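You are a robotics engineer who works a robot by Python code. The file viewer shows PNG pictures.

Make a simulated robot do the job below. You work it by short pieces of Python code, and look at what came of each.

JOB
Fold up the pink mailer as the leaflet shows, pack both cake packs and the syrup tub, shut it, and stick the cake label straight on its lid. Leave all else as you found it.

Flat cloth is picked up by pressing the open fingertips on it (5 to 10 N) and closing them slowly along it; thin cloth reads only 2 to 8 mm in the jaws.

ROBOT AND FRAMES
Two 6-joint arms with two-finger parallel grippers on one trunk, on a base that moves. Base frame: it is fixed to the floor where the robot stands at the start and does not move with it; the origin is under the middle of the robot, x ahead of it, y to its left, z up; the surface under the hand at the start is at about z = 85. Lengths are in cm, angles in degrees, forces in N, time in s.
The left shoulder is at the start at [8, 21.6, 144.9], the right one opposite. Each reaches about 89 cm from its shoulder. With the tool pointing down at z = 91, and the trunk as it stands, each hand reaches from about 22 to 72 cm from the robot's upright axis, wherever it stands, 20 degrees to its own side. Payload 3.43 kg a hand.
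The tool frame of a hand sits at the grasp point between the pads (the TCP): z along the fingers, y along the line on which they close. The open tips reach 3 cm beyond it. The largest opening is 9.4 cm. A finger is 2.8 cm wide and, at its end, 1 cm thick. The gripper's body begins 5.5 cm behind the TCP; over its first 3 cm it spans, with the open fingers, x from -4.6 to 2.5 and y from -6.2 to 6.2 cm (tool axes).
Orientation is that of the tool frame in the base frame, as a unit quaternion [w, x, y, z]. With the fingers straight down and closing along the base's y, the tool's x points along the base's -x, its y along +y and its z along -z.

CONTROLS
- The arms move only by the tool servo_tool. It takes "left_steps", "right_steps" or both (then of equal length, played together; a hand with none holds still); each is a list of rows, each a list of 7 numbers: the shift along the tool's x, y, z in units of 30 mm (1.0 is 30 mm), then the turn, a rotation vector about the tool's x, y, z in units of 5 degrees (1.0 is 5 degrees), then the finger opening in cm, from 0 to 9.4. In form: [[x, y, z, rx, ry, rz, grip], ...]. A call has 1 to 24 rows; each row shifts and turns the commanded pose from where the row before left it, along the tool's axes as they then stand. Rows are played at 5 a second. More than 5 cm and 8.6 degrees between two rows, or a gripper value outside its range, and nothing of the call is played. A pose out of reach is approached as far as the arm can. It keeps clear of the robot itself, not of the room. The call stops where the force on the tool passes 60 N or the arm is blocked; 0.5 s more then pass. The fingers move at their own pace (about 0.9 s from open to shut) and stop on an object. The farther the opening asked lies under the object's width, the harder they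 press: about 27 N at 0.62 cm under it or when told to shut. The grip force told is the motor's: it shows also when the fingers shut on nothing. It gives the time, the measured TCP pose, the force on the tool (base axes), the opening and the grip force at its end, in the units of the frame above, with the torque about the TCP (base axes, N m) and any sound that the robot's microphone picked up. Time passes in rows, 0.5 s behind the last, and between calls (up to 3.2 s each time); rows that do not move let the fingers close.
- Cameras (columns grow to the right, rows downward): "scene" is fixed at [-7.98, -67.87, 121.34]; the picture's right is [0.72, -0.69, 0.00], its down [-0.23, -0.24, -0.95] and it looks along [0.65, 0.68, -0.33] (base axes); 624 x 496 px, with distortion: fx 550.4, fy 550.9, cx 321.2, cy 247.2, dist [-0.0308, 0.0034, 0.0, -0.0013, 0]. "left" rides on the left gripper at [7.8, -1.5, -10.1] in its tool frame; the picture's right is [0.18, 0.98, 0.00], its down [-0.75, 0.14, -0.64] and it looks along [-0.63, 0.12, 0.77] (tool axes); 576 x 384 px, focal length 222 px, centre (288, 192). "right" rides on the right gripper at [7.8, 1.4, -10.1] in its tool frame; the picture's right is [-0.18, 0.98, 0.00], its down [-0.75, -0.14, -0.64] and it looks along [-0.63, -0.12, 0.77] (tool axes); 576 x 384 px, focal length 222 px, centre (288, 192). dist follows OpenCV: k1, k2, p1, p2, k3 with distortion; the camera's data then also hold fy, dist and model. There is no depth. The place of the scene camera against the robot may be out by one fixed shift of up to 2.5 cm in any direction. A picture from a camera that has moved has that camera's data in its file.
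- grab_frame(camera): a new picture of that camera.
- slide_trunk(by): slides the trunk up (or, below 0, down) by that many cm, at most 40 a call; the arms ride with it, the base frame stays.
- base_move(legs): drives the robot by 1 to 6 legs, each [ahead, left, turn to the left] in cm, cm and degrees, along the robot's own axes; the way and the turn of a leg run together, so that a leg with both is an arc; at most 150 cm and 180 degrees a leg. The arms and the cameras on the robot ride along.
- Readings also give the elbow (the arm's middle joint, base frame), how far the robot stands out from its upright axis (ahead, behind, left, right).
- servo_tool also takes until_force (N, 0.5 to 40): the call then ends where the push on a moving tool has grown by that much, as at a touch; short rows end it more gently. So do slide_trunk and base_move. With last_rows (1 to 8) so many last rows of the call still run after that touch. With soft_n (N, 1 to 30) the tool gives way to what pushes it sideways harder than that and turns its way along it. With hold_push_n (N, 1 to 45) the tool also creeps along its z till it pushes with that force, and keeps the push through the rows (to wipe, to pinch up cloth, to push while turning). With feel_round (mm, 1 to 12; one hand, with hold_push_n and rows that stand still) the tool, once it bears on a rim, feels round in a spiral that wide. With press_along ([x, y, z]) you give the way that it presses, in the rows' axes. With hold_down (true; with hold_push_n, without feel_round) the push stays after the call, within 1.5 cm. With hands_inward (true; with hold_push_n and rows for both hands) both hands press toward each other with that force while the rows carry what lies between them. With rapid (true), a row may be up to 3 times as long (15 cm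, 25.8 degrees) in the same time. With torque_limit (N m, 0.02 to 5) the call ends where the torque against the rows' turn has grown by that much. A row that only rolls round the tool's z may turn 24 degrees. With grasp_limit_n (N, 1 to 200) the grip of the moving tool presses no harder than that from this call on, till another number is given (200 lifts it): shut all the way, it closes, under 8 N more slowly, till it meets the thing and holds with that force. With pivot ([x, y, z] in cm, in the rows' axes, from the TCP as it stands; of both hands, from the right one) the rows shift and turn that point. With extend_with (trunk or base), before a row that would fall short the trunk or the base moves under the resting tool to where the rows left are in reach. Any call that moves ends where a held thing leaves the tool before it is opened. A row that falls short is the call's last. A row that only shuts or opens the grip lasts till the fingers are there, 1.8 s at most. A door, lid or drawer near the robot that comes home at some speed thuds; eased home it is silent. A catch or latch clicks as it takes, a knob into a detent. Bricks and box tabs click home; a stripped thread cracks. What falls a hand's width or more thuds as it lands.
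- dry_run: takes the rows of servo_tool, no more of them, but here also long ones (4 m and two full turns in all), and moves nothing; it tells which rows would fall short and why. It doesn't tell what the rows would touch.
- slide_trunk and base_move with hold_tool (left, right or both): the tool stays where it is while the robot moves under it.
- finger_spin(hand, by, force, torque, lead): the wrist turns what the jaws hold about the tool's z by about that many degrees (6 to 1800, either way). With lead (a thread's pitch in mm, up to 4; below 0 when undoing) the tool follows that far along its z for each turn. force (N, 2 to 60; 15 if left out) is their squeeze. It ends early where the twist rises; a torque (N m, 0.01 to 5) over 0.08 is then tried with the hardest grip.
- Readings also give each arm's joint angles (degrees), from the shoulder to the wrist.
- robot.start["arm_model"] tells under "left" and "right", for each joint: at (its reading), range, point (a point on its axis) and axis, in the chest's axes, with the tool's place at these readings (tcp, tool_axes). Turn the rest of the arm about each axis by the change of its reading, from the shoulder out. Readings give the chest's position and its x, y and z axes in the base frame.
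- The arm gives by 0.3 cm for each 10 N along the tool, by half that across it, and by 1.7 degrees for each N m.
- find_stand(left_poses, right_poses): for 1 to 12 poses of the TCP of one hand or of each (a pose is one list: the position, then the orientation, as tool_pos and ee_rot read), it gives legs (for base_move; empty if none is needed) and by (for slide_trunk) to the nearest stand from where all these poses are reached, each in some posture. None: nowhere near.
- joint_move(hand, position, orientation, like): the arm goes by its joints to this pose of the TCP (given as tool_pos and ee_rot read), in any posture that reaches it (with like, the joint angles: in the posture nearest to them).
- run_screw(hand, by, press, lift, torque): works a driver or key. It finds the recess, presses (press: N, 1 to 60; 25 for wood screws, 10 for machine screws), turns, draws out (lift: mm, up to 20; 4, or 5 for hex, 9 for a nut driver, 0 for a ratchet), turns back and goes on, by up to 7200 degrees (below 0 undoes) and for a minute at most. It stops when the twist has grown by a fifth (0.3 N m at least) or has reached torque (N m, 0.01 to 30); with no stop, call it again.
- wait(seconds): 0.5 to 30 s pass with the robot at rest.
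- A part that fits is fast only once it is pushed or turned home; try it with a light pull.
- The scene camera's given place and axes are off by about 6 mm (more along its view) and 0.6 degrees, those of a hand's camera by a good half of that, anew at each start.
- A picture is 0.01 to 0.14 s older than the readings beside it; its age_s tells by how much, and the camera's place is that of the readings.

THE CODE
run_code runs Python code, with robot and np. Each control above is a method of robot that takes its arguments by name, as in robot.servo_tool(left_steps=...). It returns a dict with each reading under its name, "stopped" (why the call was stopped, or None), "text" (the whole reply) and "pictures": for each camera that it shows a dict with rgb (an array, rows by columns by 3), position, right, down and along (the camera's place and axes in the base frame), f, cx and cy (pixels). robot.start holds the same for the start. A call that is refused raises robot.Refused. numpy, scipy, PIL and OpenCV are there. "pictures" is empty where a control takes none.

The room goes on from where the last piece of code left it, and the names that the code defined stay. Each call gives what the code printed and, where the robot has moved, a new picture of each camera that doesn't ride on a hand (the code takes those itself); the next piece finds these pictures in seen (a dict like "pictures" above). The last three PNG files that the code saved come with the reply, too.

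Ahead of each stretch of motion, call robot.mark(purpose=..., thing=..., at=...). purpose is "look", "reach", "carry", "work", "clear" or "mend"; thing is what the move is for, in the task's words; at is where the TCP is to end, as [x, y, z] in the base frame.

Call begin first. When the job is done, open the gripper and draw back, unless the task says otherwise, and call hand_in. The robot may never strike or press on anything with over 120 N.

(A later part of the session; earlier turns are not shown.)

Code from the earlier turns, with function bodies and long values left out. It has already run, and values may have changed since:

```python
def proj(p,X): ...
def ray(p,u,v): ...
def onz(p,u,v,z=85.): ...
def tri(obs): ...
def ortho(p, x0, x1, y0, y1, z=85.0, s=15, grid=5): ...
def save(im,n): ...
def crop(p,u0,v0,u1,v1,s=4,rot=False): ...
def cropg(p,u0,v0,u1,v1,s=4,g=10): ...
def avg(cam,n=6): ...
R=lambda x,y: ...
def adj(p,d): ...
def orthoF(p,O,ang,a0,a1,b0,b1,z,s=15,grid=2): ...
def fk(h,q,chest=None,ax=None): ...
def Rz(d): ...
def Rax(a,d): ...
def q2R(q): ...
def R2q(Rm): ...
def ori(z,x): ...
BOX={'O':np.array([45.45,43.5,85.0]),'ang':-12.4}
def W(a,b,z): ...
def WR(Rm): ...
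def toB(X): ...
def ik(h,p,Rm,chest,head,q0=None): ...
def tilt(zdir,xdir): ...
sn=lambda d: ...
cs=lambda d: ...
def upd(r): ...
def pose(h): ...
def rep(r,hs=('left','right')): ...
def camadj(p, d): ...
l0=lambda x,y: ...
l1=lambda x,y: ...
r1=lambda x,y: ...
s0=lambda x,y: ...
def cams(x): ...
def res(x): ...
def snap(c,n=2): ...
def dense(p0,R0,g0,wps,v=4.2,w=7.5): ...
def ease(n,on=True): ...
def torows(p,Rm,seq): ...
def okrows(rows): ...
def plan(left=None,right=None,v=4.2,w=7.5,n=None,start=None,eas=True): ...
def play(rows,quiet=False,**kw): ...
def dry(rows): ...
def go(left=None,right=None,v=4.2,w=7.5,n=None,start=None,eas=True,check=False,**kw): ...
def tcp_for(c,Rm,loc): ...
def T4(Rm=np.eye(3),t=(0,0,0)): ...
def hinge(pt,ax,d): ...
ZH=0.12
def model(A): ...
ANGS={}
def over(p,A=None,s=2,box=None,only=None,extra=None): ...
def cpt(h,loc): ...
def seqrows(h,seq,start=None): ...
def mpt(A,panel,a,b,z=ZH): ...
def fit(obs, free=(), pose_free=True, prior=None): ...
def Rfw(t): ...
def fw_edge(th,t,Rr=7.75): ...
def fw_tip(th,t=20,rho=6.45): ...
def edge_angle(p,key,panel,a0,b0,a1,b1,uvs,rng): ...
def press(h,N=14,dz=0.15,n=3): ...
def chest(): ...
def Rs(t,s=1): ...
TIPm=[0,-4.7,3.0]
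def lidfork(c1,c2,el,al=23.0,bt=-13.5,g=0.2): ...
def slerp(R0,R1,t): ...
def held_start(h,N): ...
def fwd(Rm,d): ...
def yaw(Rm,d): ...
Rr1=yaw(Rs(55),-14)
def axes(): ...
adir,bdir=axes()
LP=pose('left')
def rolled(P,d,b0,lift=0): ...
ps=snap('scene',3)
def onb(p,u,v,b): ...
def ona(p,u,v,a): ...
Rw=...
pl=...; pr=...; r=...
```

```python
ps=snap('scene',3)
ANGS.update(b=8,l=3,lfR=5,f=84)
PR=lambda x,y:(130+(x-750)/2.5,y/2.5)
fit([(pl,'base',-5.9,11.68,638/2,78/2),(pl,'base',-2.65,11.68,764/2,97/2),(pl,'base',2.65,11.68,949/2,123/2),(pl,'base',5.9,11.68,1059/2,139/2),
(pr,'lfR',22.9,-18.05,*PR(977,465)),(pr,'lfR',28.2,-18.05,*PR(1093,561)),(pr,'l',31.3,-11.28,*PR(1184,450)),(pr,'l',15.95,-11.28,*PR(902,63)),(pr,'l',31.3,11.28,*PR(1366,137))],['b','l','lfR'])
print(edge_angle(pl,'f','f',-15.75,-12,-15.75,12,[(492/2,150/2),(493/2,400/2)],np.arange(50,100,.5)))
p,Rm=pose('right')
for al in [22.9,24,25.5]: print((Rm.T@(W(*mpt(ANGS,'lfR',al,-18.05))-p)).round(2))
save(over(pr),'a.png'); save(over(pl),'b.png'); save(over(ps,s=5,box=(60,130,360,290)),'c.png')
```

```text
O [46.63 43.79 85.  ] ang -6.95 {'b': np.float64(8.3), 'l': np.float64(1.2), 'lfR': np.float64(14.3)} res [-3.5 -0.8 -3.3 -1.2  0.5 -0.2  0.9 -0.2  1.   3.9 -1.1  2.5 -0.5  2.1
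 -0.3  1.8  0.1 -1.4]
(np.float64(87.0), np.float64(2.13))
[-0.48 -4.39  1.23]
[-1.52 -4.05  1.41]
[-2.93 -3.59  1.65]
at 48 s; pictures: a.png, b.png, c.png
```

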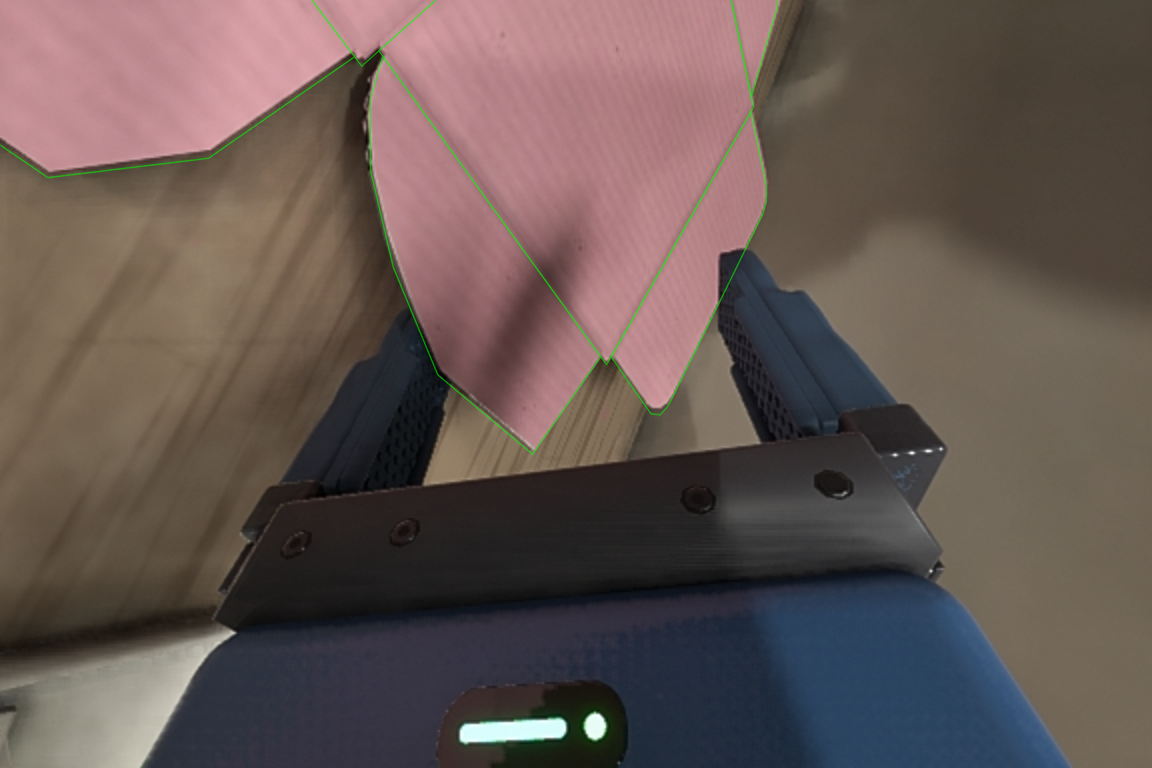

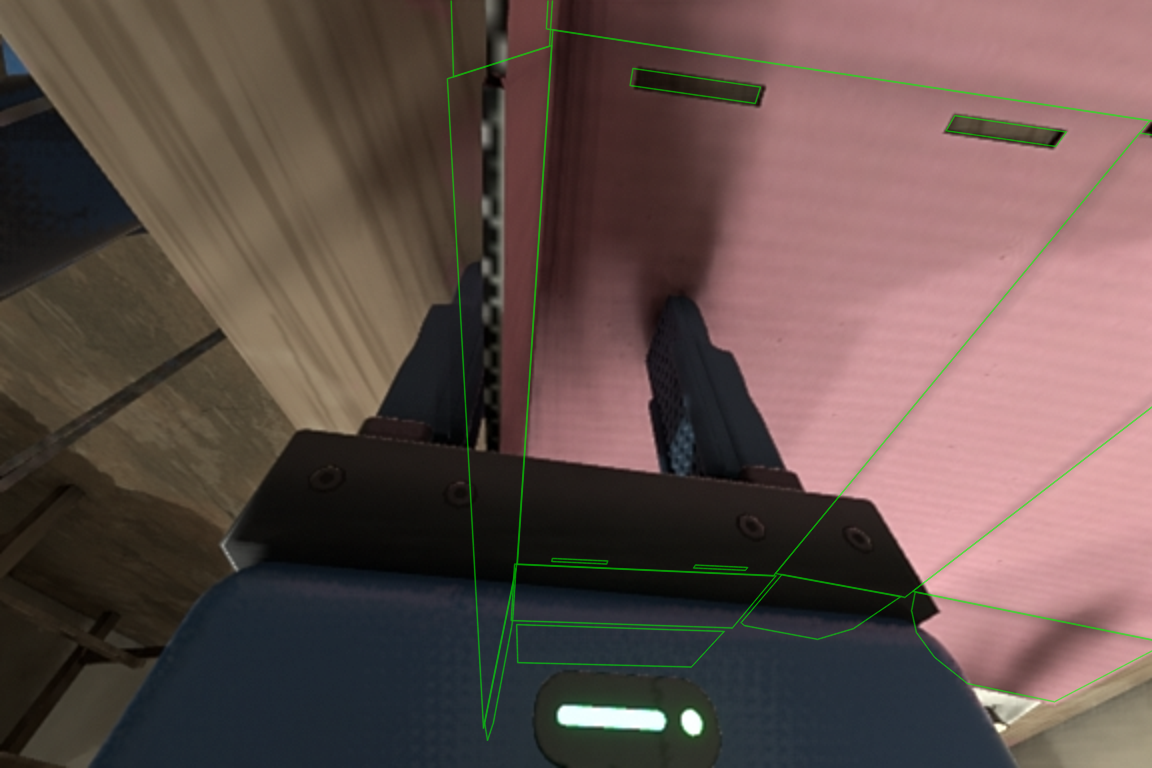

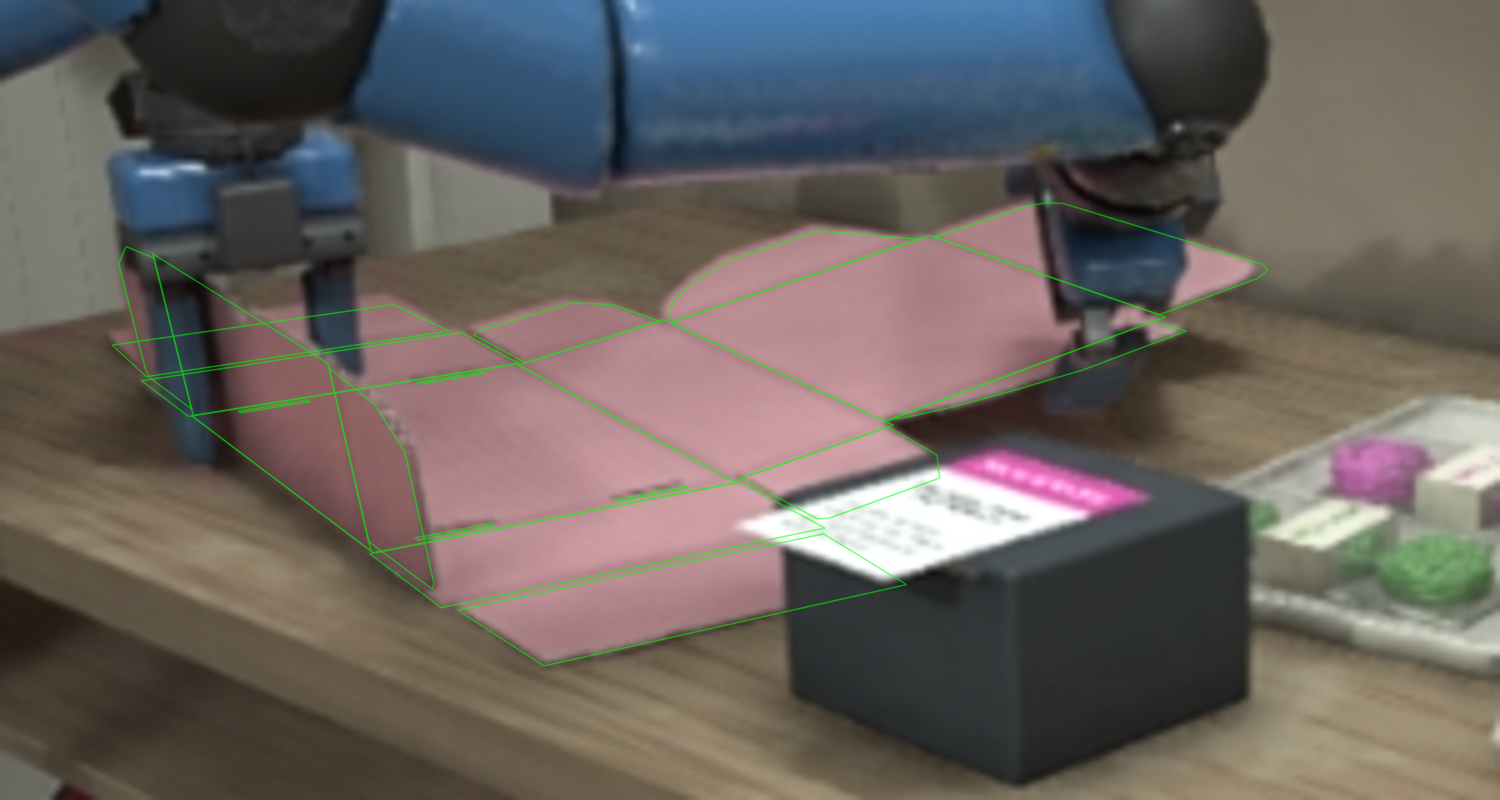

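```python
ANGS['f']=87
def lidfork(c1,c2,el,al=23.0,bt=-13.8,g=0.2,yw=0):
    A={'b':c1,'l':c2}; T=model(A)['l'][0]; pt=(T@[al,bt,ZH,1])[:3]; u=T[:3,0]
    z=np.array([sn(yw)*cs(el),cs(yw)*cs(el),-sn(el)]); Rm=tilt(z,-u)
    return (tcp_for(W(*pt),Rm,[0,-g/2+0.12,3.0]),Rm,g)
print(cpt('right',TIPm))
Rw=[lidfork(18,3,34,23,-15.9,7.5,13),lidfork(34,7,30,23,-14.8,4.8,7),lidfork(52,9,27,23,-14.1,2.6,2),lidfork(70,7,25,23,-13.8,1.4),lidfork(86,3,25,23,-13.8,1.0)]
for w in Rw: print(toB(w[0]+w[1]@[0,-w[2]/2,3]).round(1))
r=go(right=Rw,v=2.2,w=7,check=True)
if 'short' not in r['text']:
    robot.mark(purpose='work',thing='fold up the back wall with the lid',at=list(Rw[-1][0]))
    r=go(right=Rw,v=2.2,w=7)
    ANGS.update(b=86,l=3,lfR=0)
    pr=snap('right'); pl=snap('left'); ps=snap('scene',3)
    save(over(pr),'a.png'); save(over(pl),'b.png'); save(over(ps,s=4,box=(40,40,360,290)),'c.png')
```

```text
[ 22.38000467 -16.48988033   2.81959422]
[ 22.2 -16.    5. ]
[ 20.  -14.9   9.2]
[ 16.4 -14.1  12.6]
[ 12.3 -13.8  14.5]
[  8.7 -13.8  15.2]
DRY 16 every row is in reach
t 52.4 stopped: None
  left W [40.74 49.4  88.28] B [-6.52  4.86  3.28] z [ 0.023  0.001 -1.   ] x [0.063 0.998 0.002] F(B) [-1.5  3.4 22.8] M [-0.09, -0.66, 0.12] w 5.44 g 0.1 q [ -32   16    0   93    0 -107  -76]
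  right W [ 52.86  26.51 101.47] B [  8.28 -16.4   16.47] z [-0.001  0.907 -0.422] x [-0.022 -0.422 -0.906] F(B) [ 0.1 -0.5  1.3] M [0.0, 0.03, -0.02] w 0.9 g 0.1 q [  28   23    0   85   69 -110  -78]
  > right joints allow a turn about the tool's z of: [250.0, -90.0]
at 52 s; pictures: scene, a.png, b.png, c.png
```

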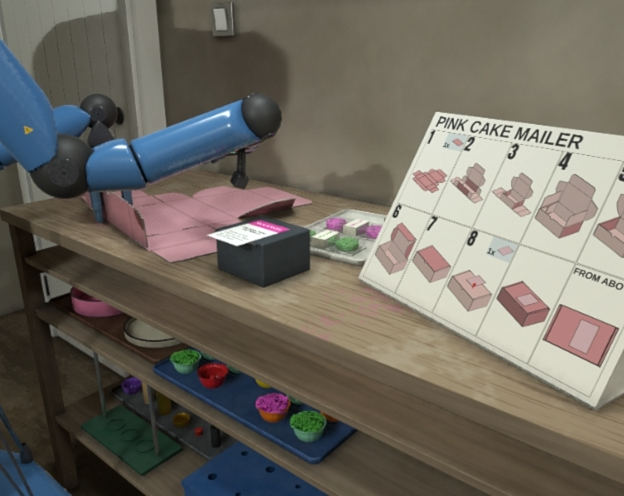

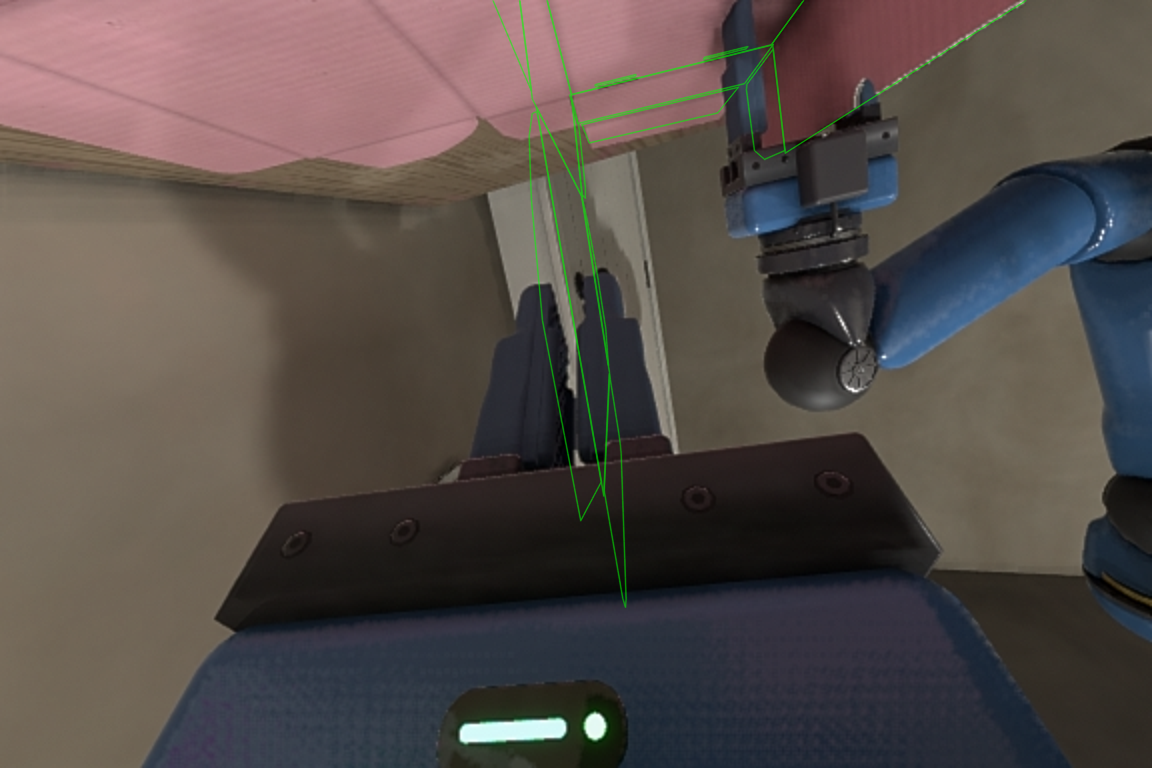

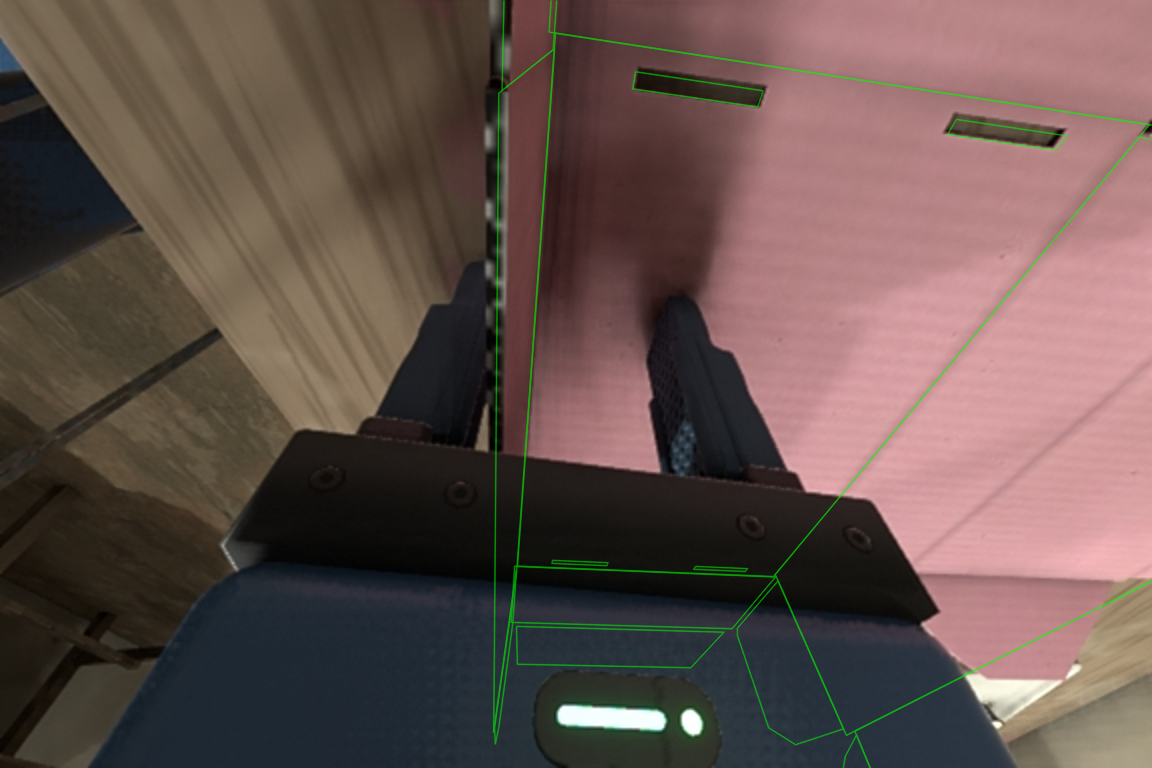

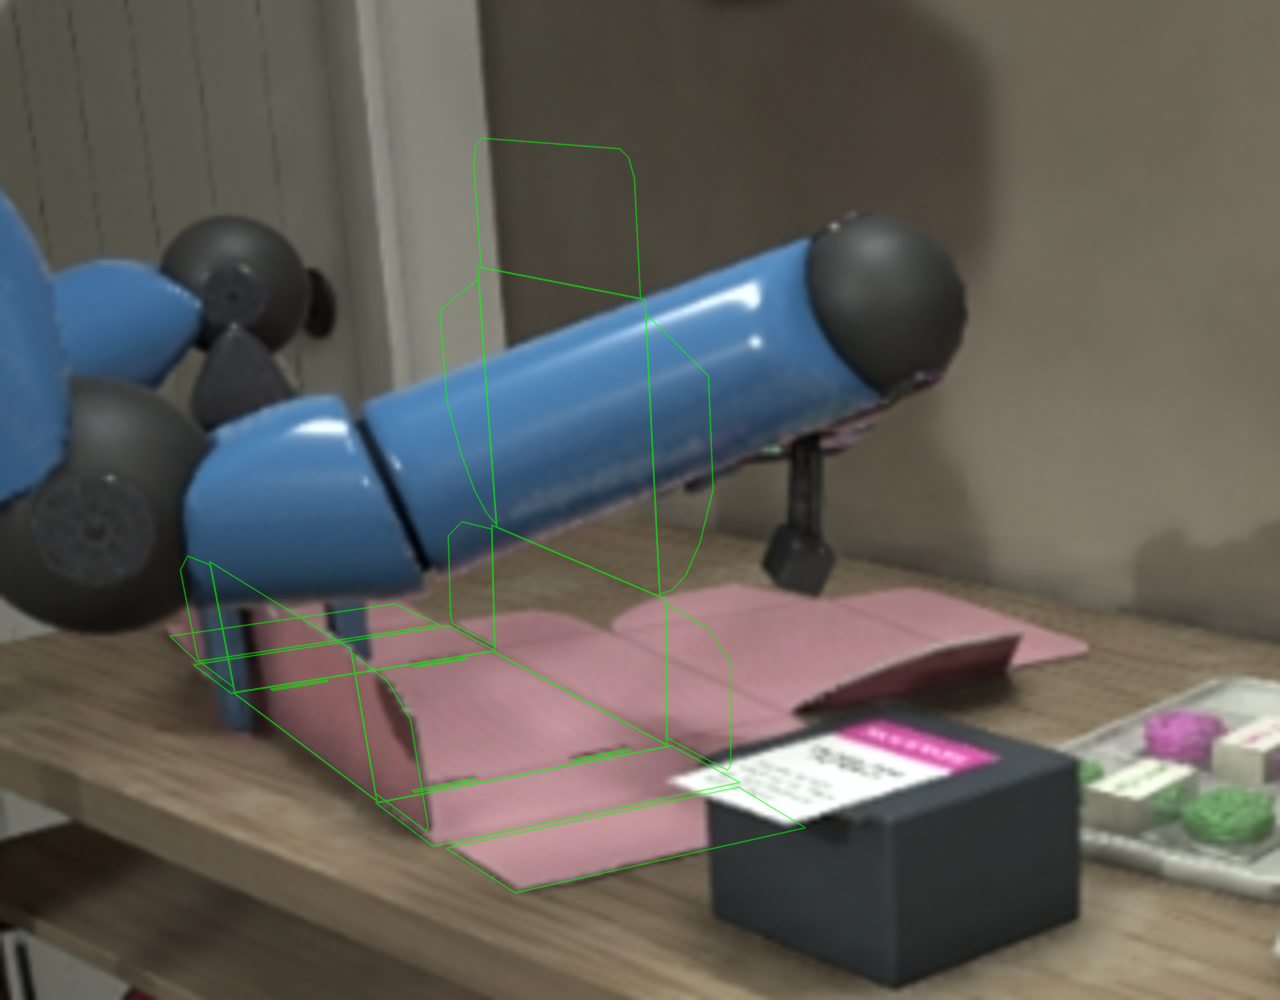

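```python
ANGS.update(b=0,l=0,lfR=40)
S4=lambda x,y:(40+x/4,40+y/4)
fit([(ps,'lfR',28.2,-18.05,*S4(1021,634)),(ps,'l',31.3,-11.28,*S4(1011,672)),(ps,'t',38.4,-9.8,*S4(1087,647)),(ps,'l',15.95,-11.28,*S4(800,712)),(pr,'l',15.95,11.28,479/2,118/2),(pr,'l',31.3,11.28,308/2,157/2)],['b','l','lfR'],pose_free=False)
save(over(ps,s=8,box=(170,160,330,250)),'a.png'); save(over(pr),'b.png')
def flappose(c1,c2,ph,psi,al=24.0,w=2.0,g=1.0,s=-1,centre=False):
    # hand with its fingers in the plane of the lid flap; the under pad's tip edge on the flap's outer face
    T=model({'b':c1,'l':c2,'lfR':ph,'lfL':ph})['lfR' if s<0 else 'lfL'][0]
    pt=(T@[al,s*(11.28+w),ZH,1])[:3]; u=T[:3,0]; inw=-s*T[:3,1]
    Rm=tilt(cs(psi)*inw-sn(psi)*u,-u)
    return (tcp_for(W(*pt),Rm,[0,0 if centre else s*(g/2-0.12),3.0]),Rm,g)
c,hd=chest()
for a in [(0,0,40,-14),(25,3,36,-6),(50,5,30,4),(75,0,22,14),(90,-15,12,20),(135,-65,5,20),(135,-65,0,15),(135,-65,0,20)]:
    p_,R_,g=flappose(*a); q,e,pp=ik('right',p_,R_,c,hd); print(a,p_.round(1),q.round(0),round(e,2),'wrist',pp[5].round(0),'cam',(p_+R_@[7.8,1.4,-10.1]).round(0))
```

```text
O [46.63 43.79 85.  ] ang -6.95 {'b': np.float64(2.3), 'l': np.float64(-3.0), 'lfR': np.float64(35.2)} res [ 1.4 -0.4  1.5 -0.5  2.6  0.4 -2.3 -0.4 -2.1 -0.2 -1.1  0.2]
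(0, 0, 40, -14) [67.9 26.3 88.6] [ 21.  44.   0.  33.  53. -73. -15.] 0.0 wrist [ 61.  12. 101.] cam [57. 22. 95.]
(25, 3, 36, -6) [65.2 26.3 95. ] [ 23.  29.   0.  65.  60. -79. -25.] 0.0 wrist [ 56.  11. 105.] cam [54. 21. 97.]
(50, 5, 30, 4) [60.1 26.6 99.7] [ 26.  21.   0.  82.  68. -84. -42.] 0.0 wrist [ 50.  10. 107.] cam [50. 19. 98.]
(75, 0, 22, 14) [ 54.8  27.  101.9] [ 28.  16.   0.  93.  71. -93. -57.] 0.0 wrist [ 47.   9. 109.] cam [47. 18. 98.]
(90, -15, 12, 20) [ 53.6  26.9 102.3] [  28.   20.    0.   88.   71. -104.  -59.] 0.0 wrist [ 49.   8. 110.] cam [ 47.  16. 100.]
(135, -65, 5, 20) [49.3 27.3 99.6] [  29.   18.    0.   87.   73. -111.  -61.] 0.0 wrist [ 48.   8. 107.] cam [44. 16. 97.]
(135, -65, 0, 15) [49.6 27.1 99.3] [  30.   20.    0.   79.   78. -112.  -65.] 0.0 wrist [ 49.   7. 104.] cam [45. 16. 95.]
(135, -65, 0, 20) [49.7 27.2 99.5] [  29.   21.    0.   81.   74. -114.  -64.] 0.0 wrist [ 50.   8. 106.] cam [46. 15. 96.]
at 52 s; pictures: a.png, b.png
```

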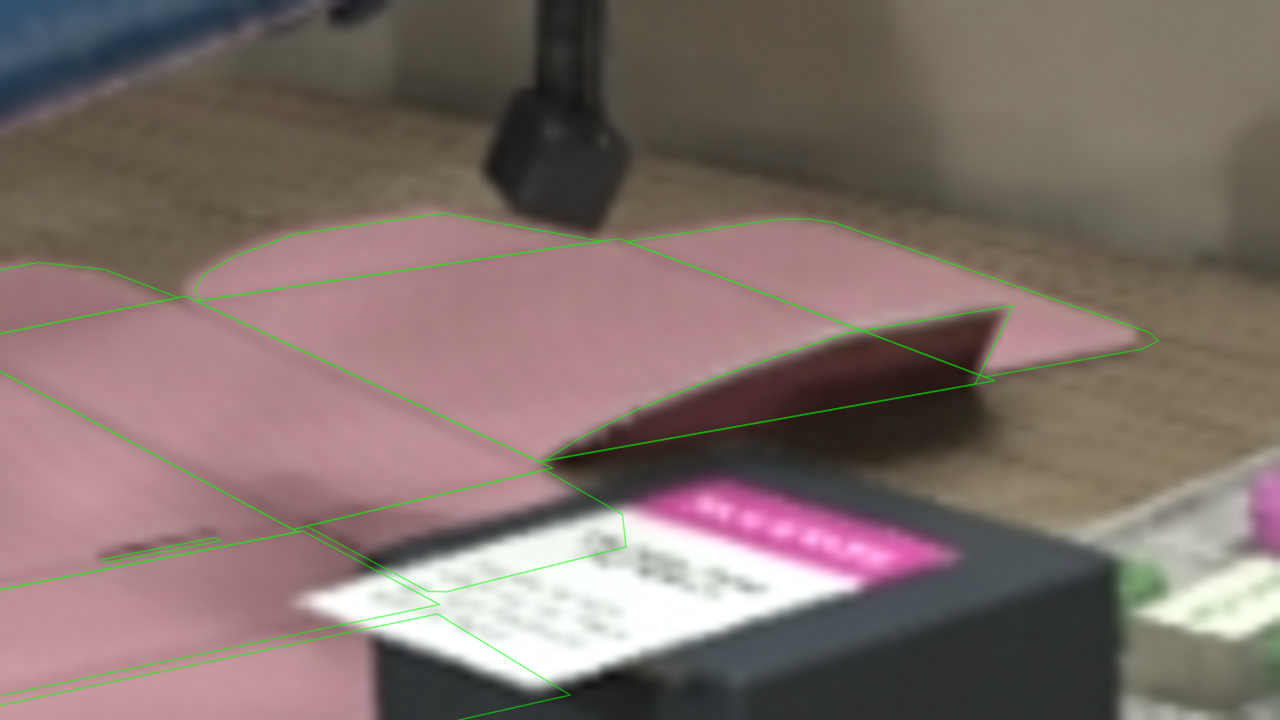

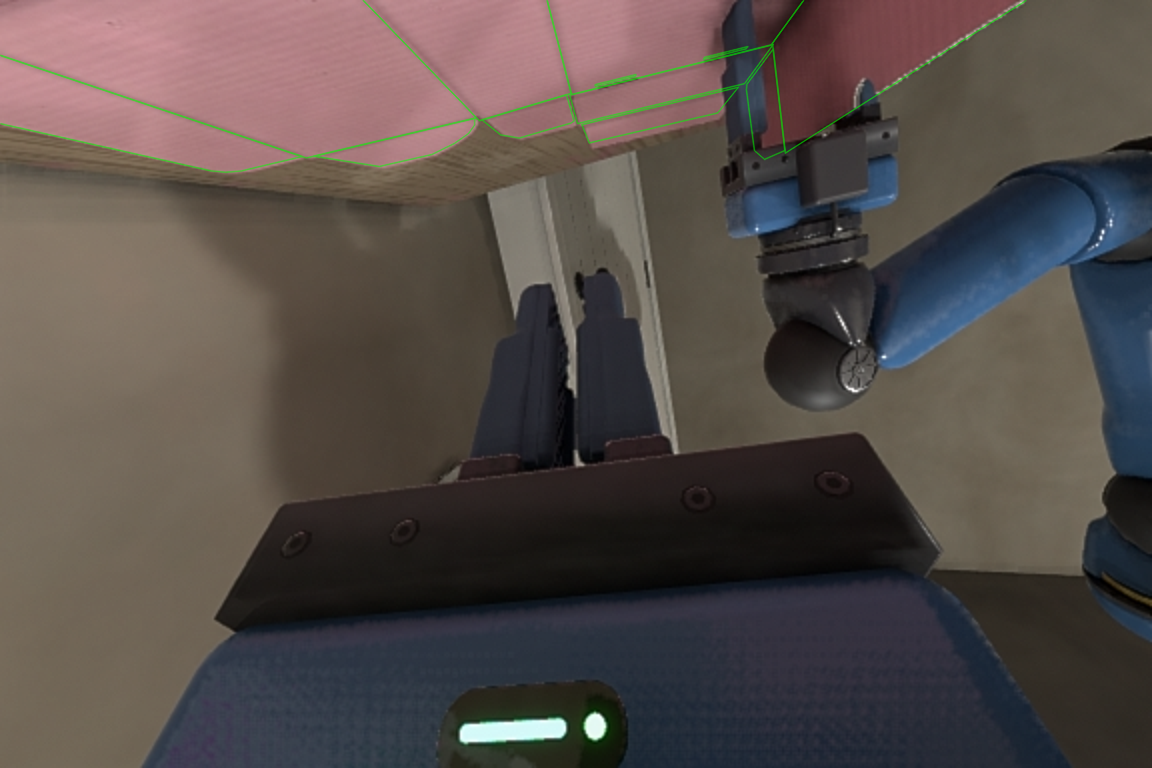

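```python
ANGS.update(b=1,l=-1,lfR=36)
def off(P,d): return (P[0]+P[1]@np.array(d,float),P[1],P[2])
p,Rm=pose('right')
pre=off(flappose(1,-1,36,-14,al=22.6,w=9.0,g=3.5),[0,-0.9,0])
mid=(W(17,-20,13.5),slerp(Rm,pre[1],.6),3.0)
Rw=[mid,pre]
r=go(right=Rw,check=True)
if 'short' not in r['text']:
    robot.mark(purpose='mend',thing='lid flap',at=list(pre[0]))
    r=go(right=Rw)
    pr=snap('right'); save(over(pr),'a.png')
```

```text
DRY 13 every row is in reach
t 55.5 stopped: None
  left W [40.74 49.4  88.28] B [-6.52  4.86  3.28] z [ 0.023  0.001 -1.   ] x [0.063 0.998 0.002] F(B) [-1.   2.8 23.4] M [-0.1, -0.66, 0.12] w 5.4 g 0.0 q [ -32   16    0   93    0 -107  -76]
  right W [65.95 20.81 92.79] B [ 21.96 -20.47   7.79] z [ 0.244  0.783 -0.572] x [-0.97   0.197 -0.145] F(B) [0.1 0.  0.8] M [-0.01, -0.01, 0.02] w 3.43 g 0.1 q [ 28  40   0  46  55 -84 -11]
  > right joints allow a turn about the tool's z of: [180.0, -160.0]
at 55 s; pictures: scene, a.png
```

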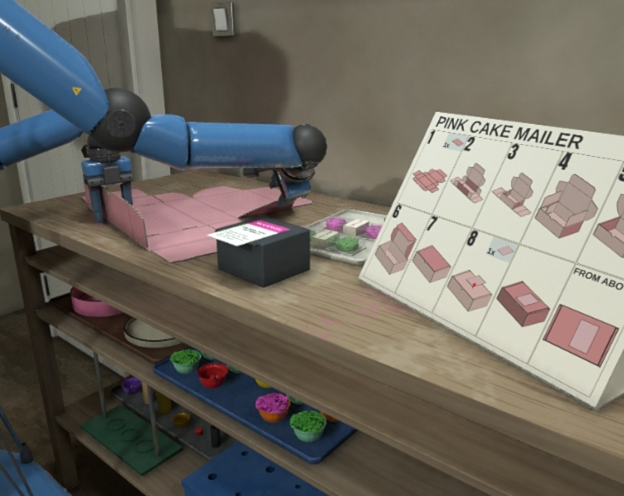

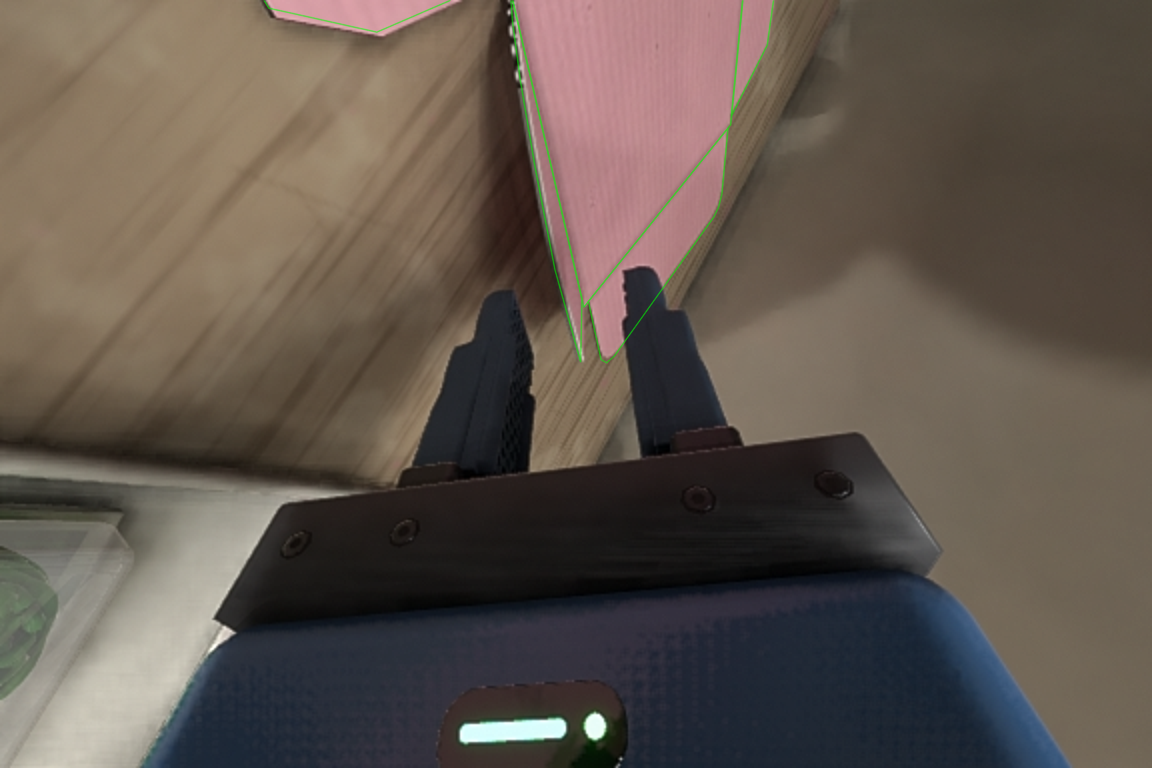

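```python
w1=[off(flappose(1,-1,36,-14,al=23.4,w=5.5,g=2.8),[0,-0.55,0]),off(flappose(1,-1,36,-14,al=24.0,w=2.6,g=1.6),[0,-0.25,0])]
w2=[flappose(5,0,36,-14,w=2.4,g=0.8),flappose(14,1,36,-11,w=2.3,g=0.7),flappose(28,3,35,-5,w=2.2,g=0.7),flappose(42,4,33,1,w=2.2,g=.7),flappose(57,4,29,7,w=2.2,g=.7),flappose(72,0,24,14,w=2.2,g=.7),flappose(84,-8,20,19,w=2.2,g=.7)]
r=go(right=w1+w2,v=2.2,w=7,check=True)
if 'short' not in r['text']:
    robot.mark(purpose='reach',thing='lid flap',at=list(w1[-1][0]))
    r=go(right=w1,v=2.2)
    pa=snap('right')
    robot.mark(purpose='work',thing='fold up the back wall with the lid',at=list(w2[-1][0]))
    r=go(right=w2,v=2.0,w=7)
    save(over(pa),'a.png')
    ANGS.update(b=84,l=-8,lfR=20)
    pr=snap('right'); pl=snap('left'); ps=snap('scene',3)
    save(over(pr),'b.png'); save(over(ps,s=4,box=(40,40,360,290)),'c.png')
```

```text
DRY 15 every row is in reach
t 56.7 stopped: None
  left W [40.75 49.4  88.28] B [-6.51  4.86  3.28] z [ 0.023  0.001 -1.   ] x [0.063 0.998 0.002] F(B) [-1.5  1.8 23. ] M [-0.09, -0.65, 0.1] w 5.4 g 0.1 q [ -32   16    0   93    0 -107  -76]
  right W [67.72 25.52 88.89] B [ 23.15 -15.58   3.89] z [ 0.243  0.787 -0.567] x [-0.97   0.197 -0.142] F(B) [0.3 0.  0.9] M [-0.02, 0.02, 0.01] w 1.62 g 0.1 q [ 22  45   0  29  58 -74 -19]
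  > right joints allow a turn about the tool's z of: [190.0, -150.0]
t 59.6 stopped: None
  left W [41.04 49.46 88.2 ] B [-6.23  4.95  3.2 ] z [ 0.03   0.002 -1.   ] x [0.05  0.999 0.004] F(B) [ 2.1  8.8 25.9] M [-0.05, -0.85, 0.45] w 5.49 g 1.2 q [ -32   16    0   93   -1 -107  -75]
  right W [ 53.98  26.51 102.26] B [  9.39 -16.26  17.26] z [ 0.252  0.885 -0.391] x [-0.332 -0.3   -0.894] F(B) [ 2.8 -7.1 -3.2] M [0.04, -0.21, -0.51] w 0.91 g 11.6 q [ 29  16   0  96  68 -97 -56]
  > right joints allow a turn about the tool's z of: [220.0, -110.0]
at 60 s; pictures: scene, a.png, b.png, c.png
```

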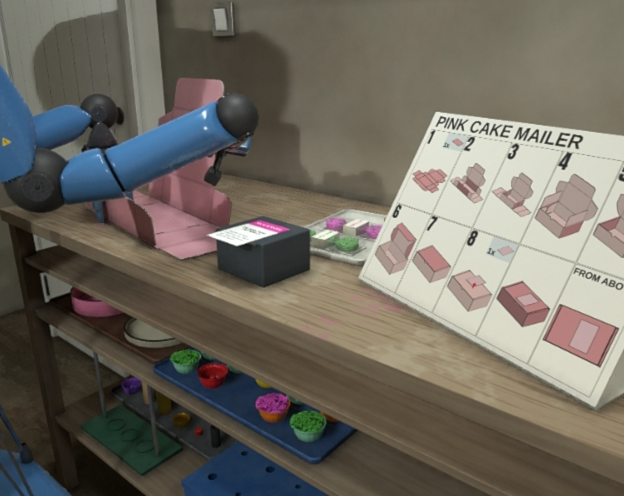

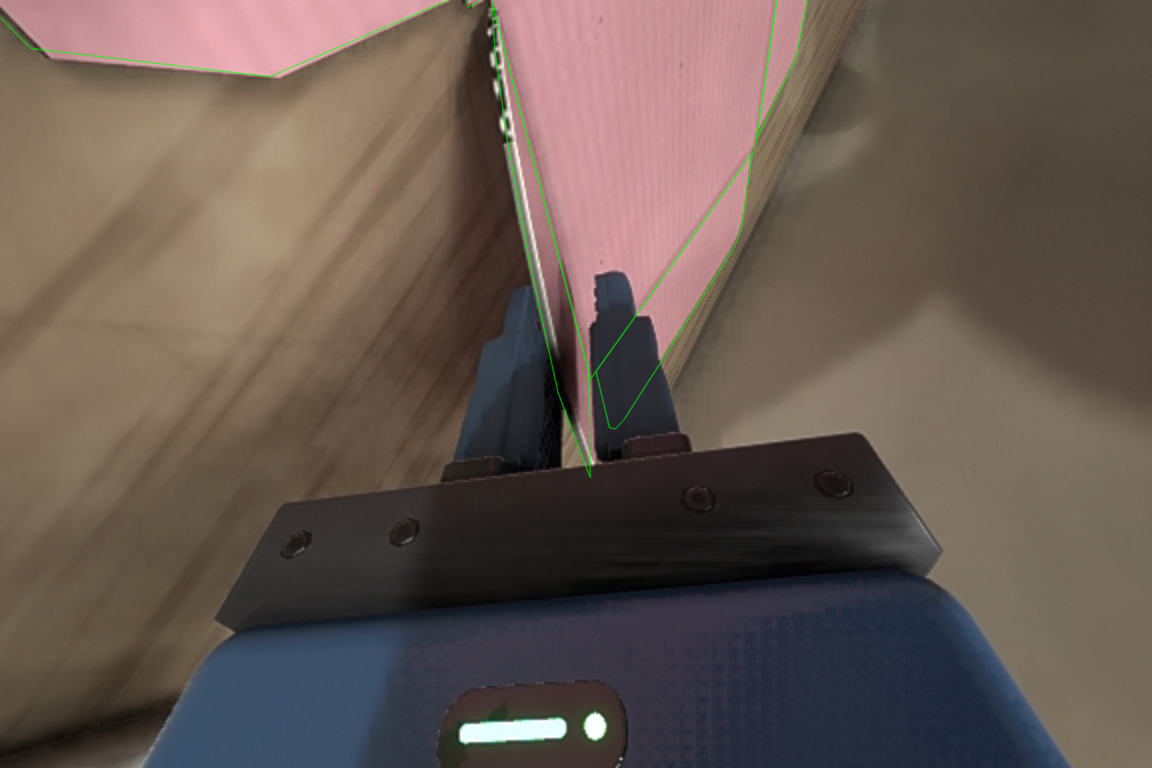

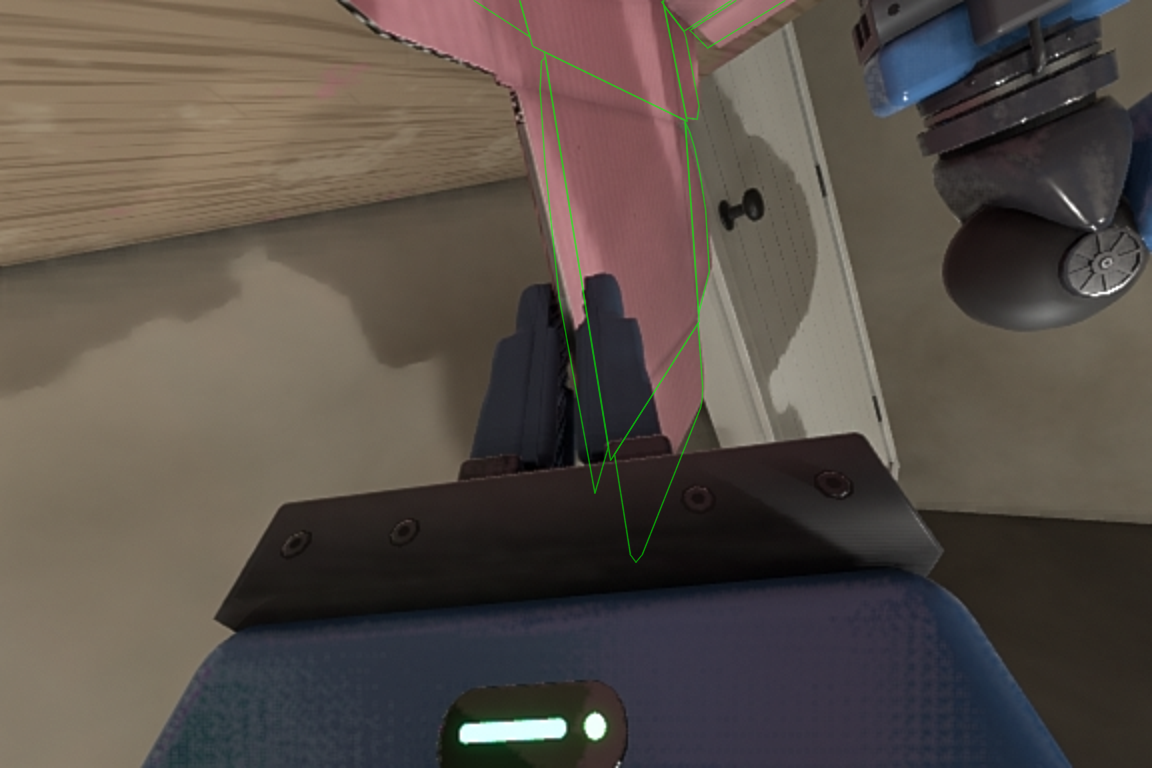

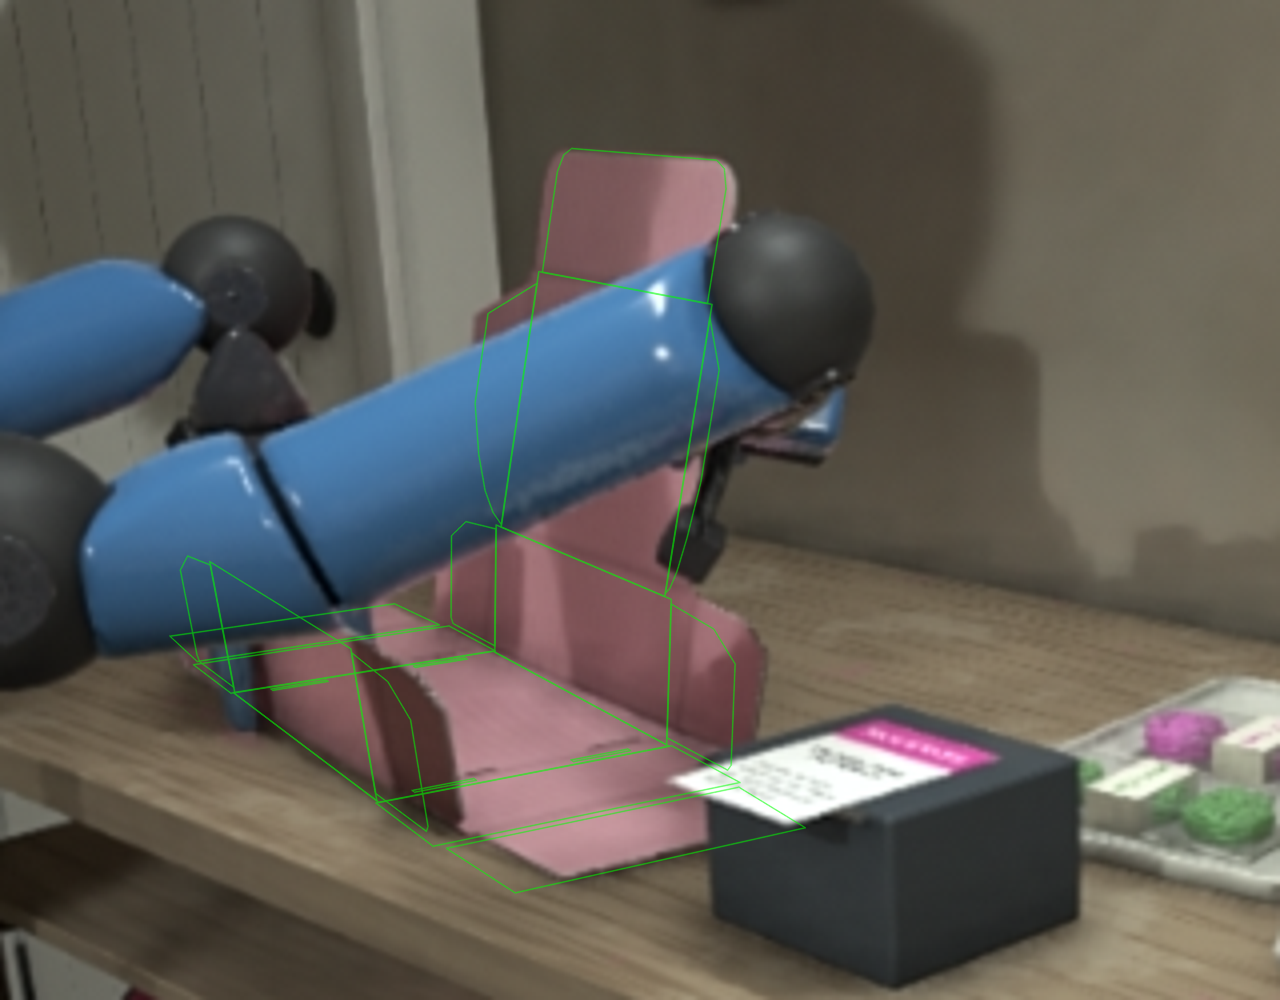

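```python
save(over(pl),'a.png'); save(cropg(pr,160,0,400,260,4),'b.png'); save(cropg(ps,80,70,250,270,5),'c.png')
```

```text
at 60 s; pictures: a.png, b.png, c.png
```

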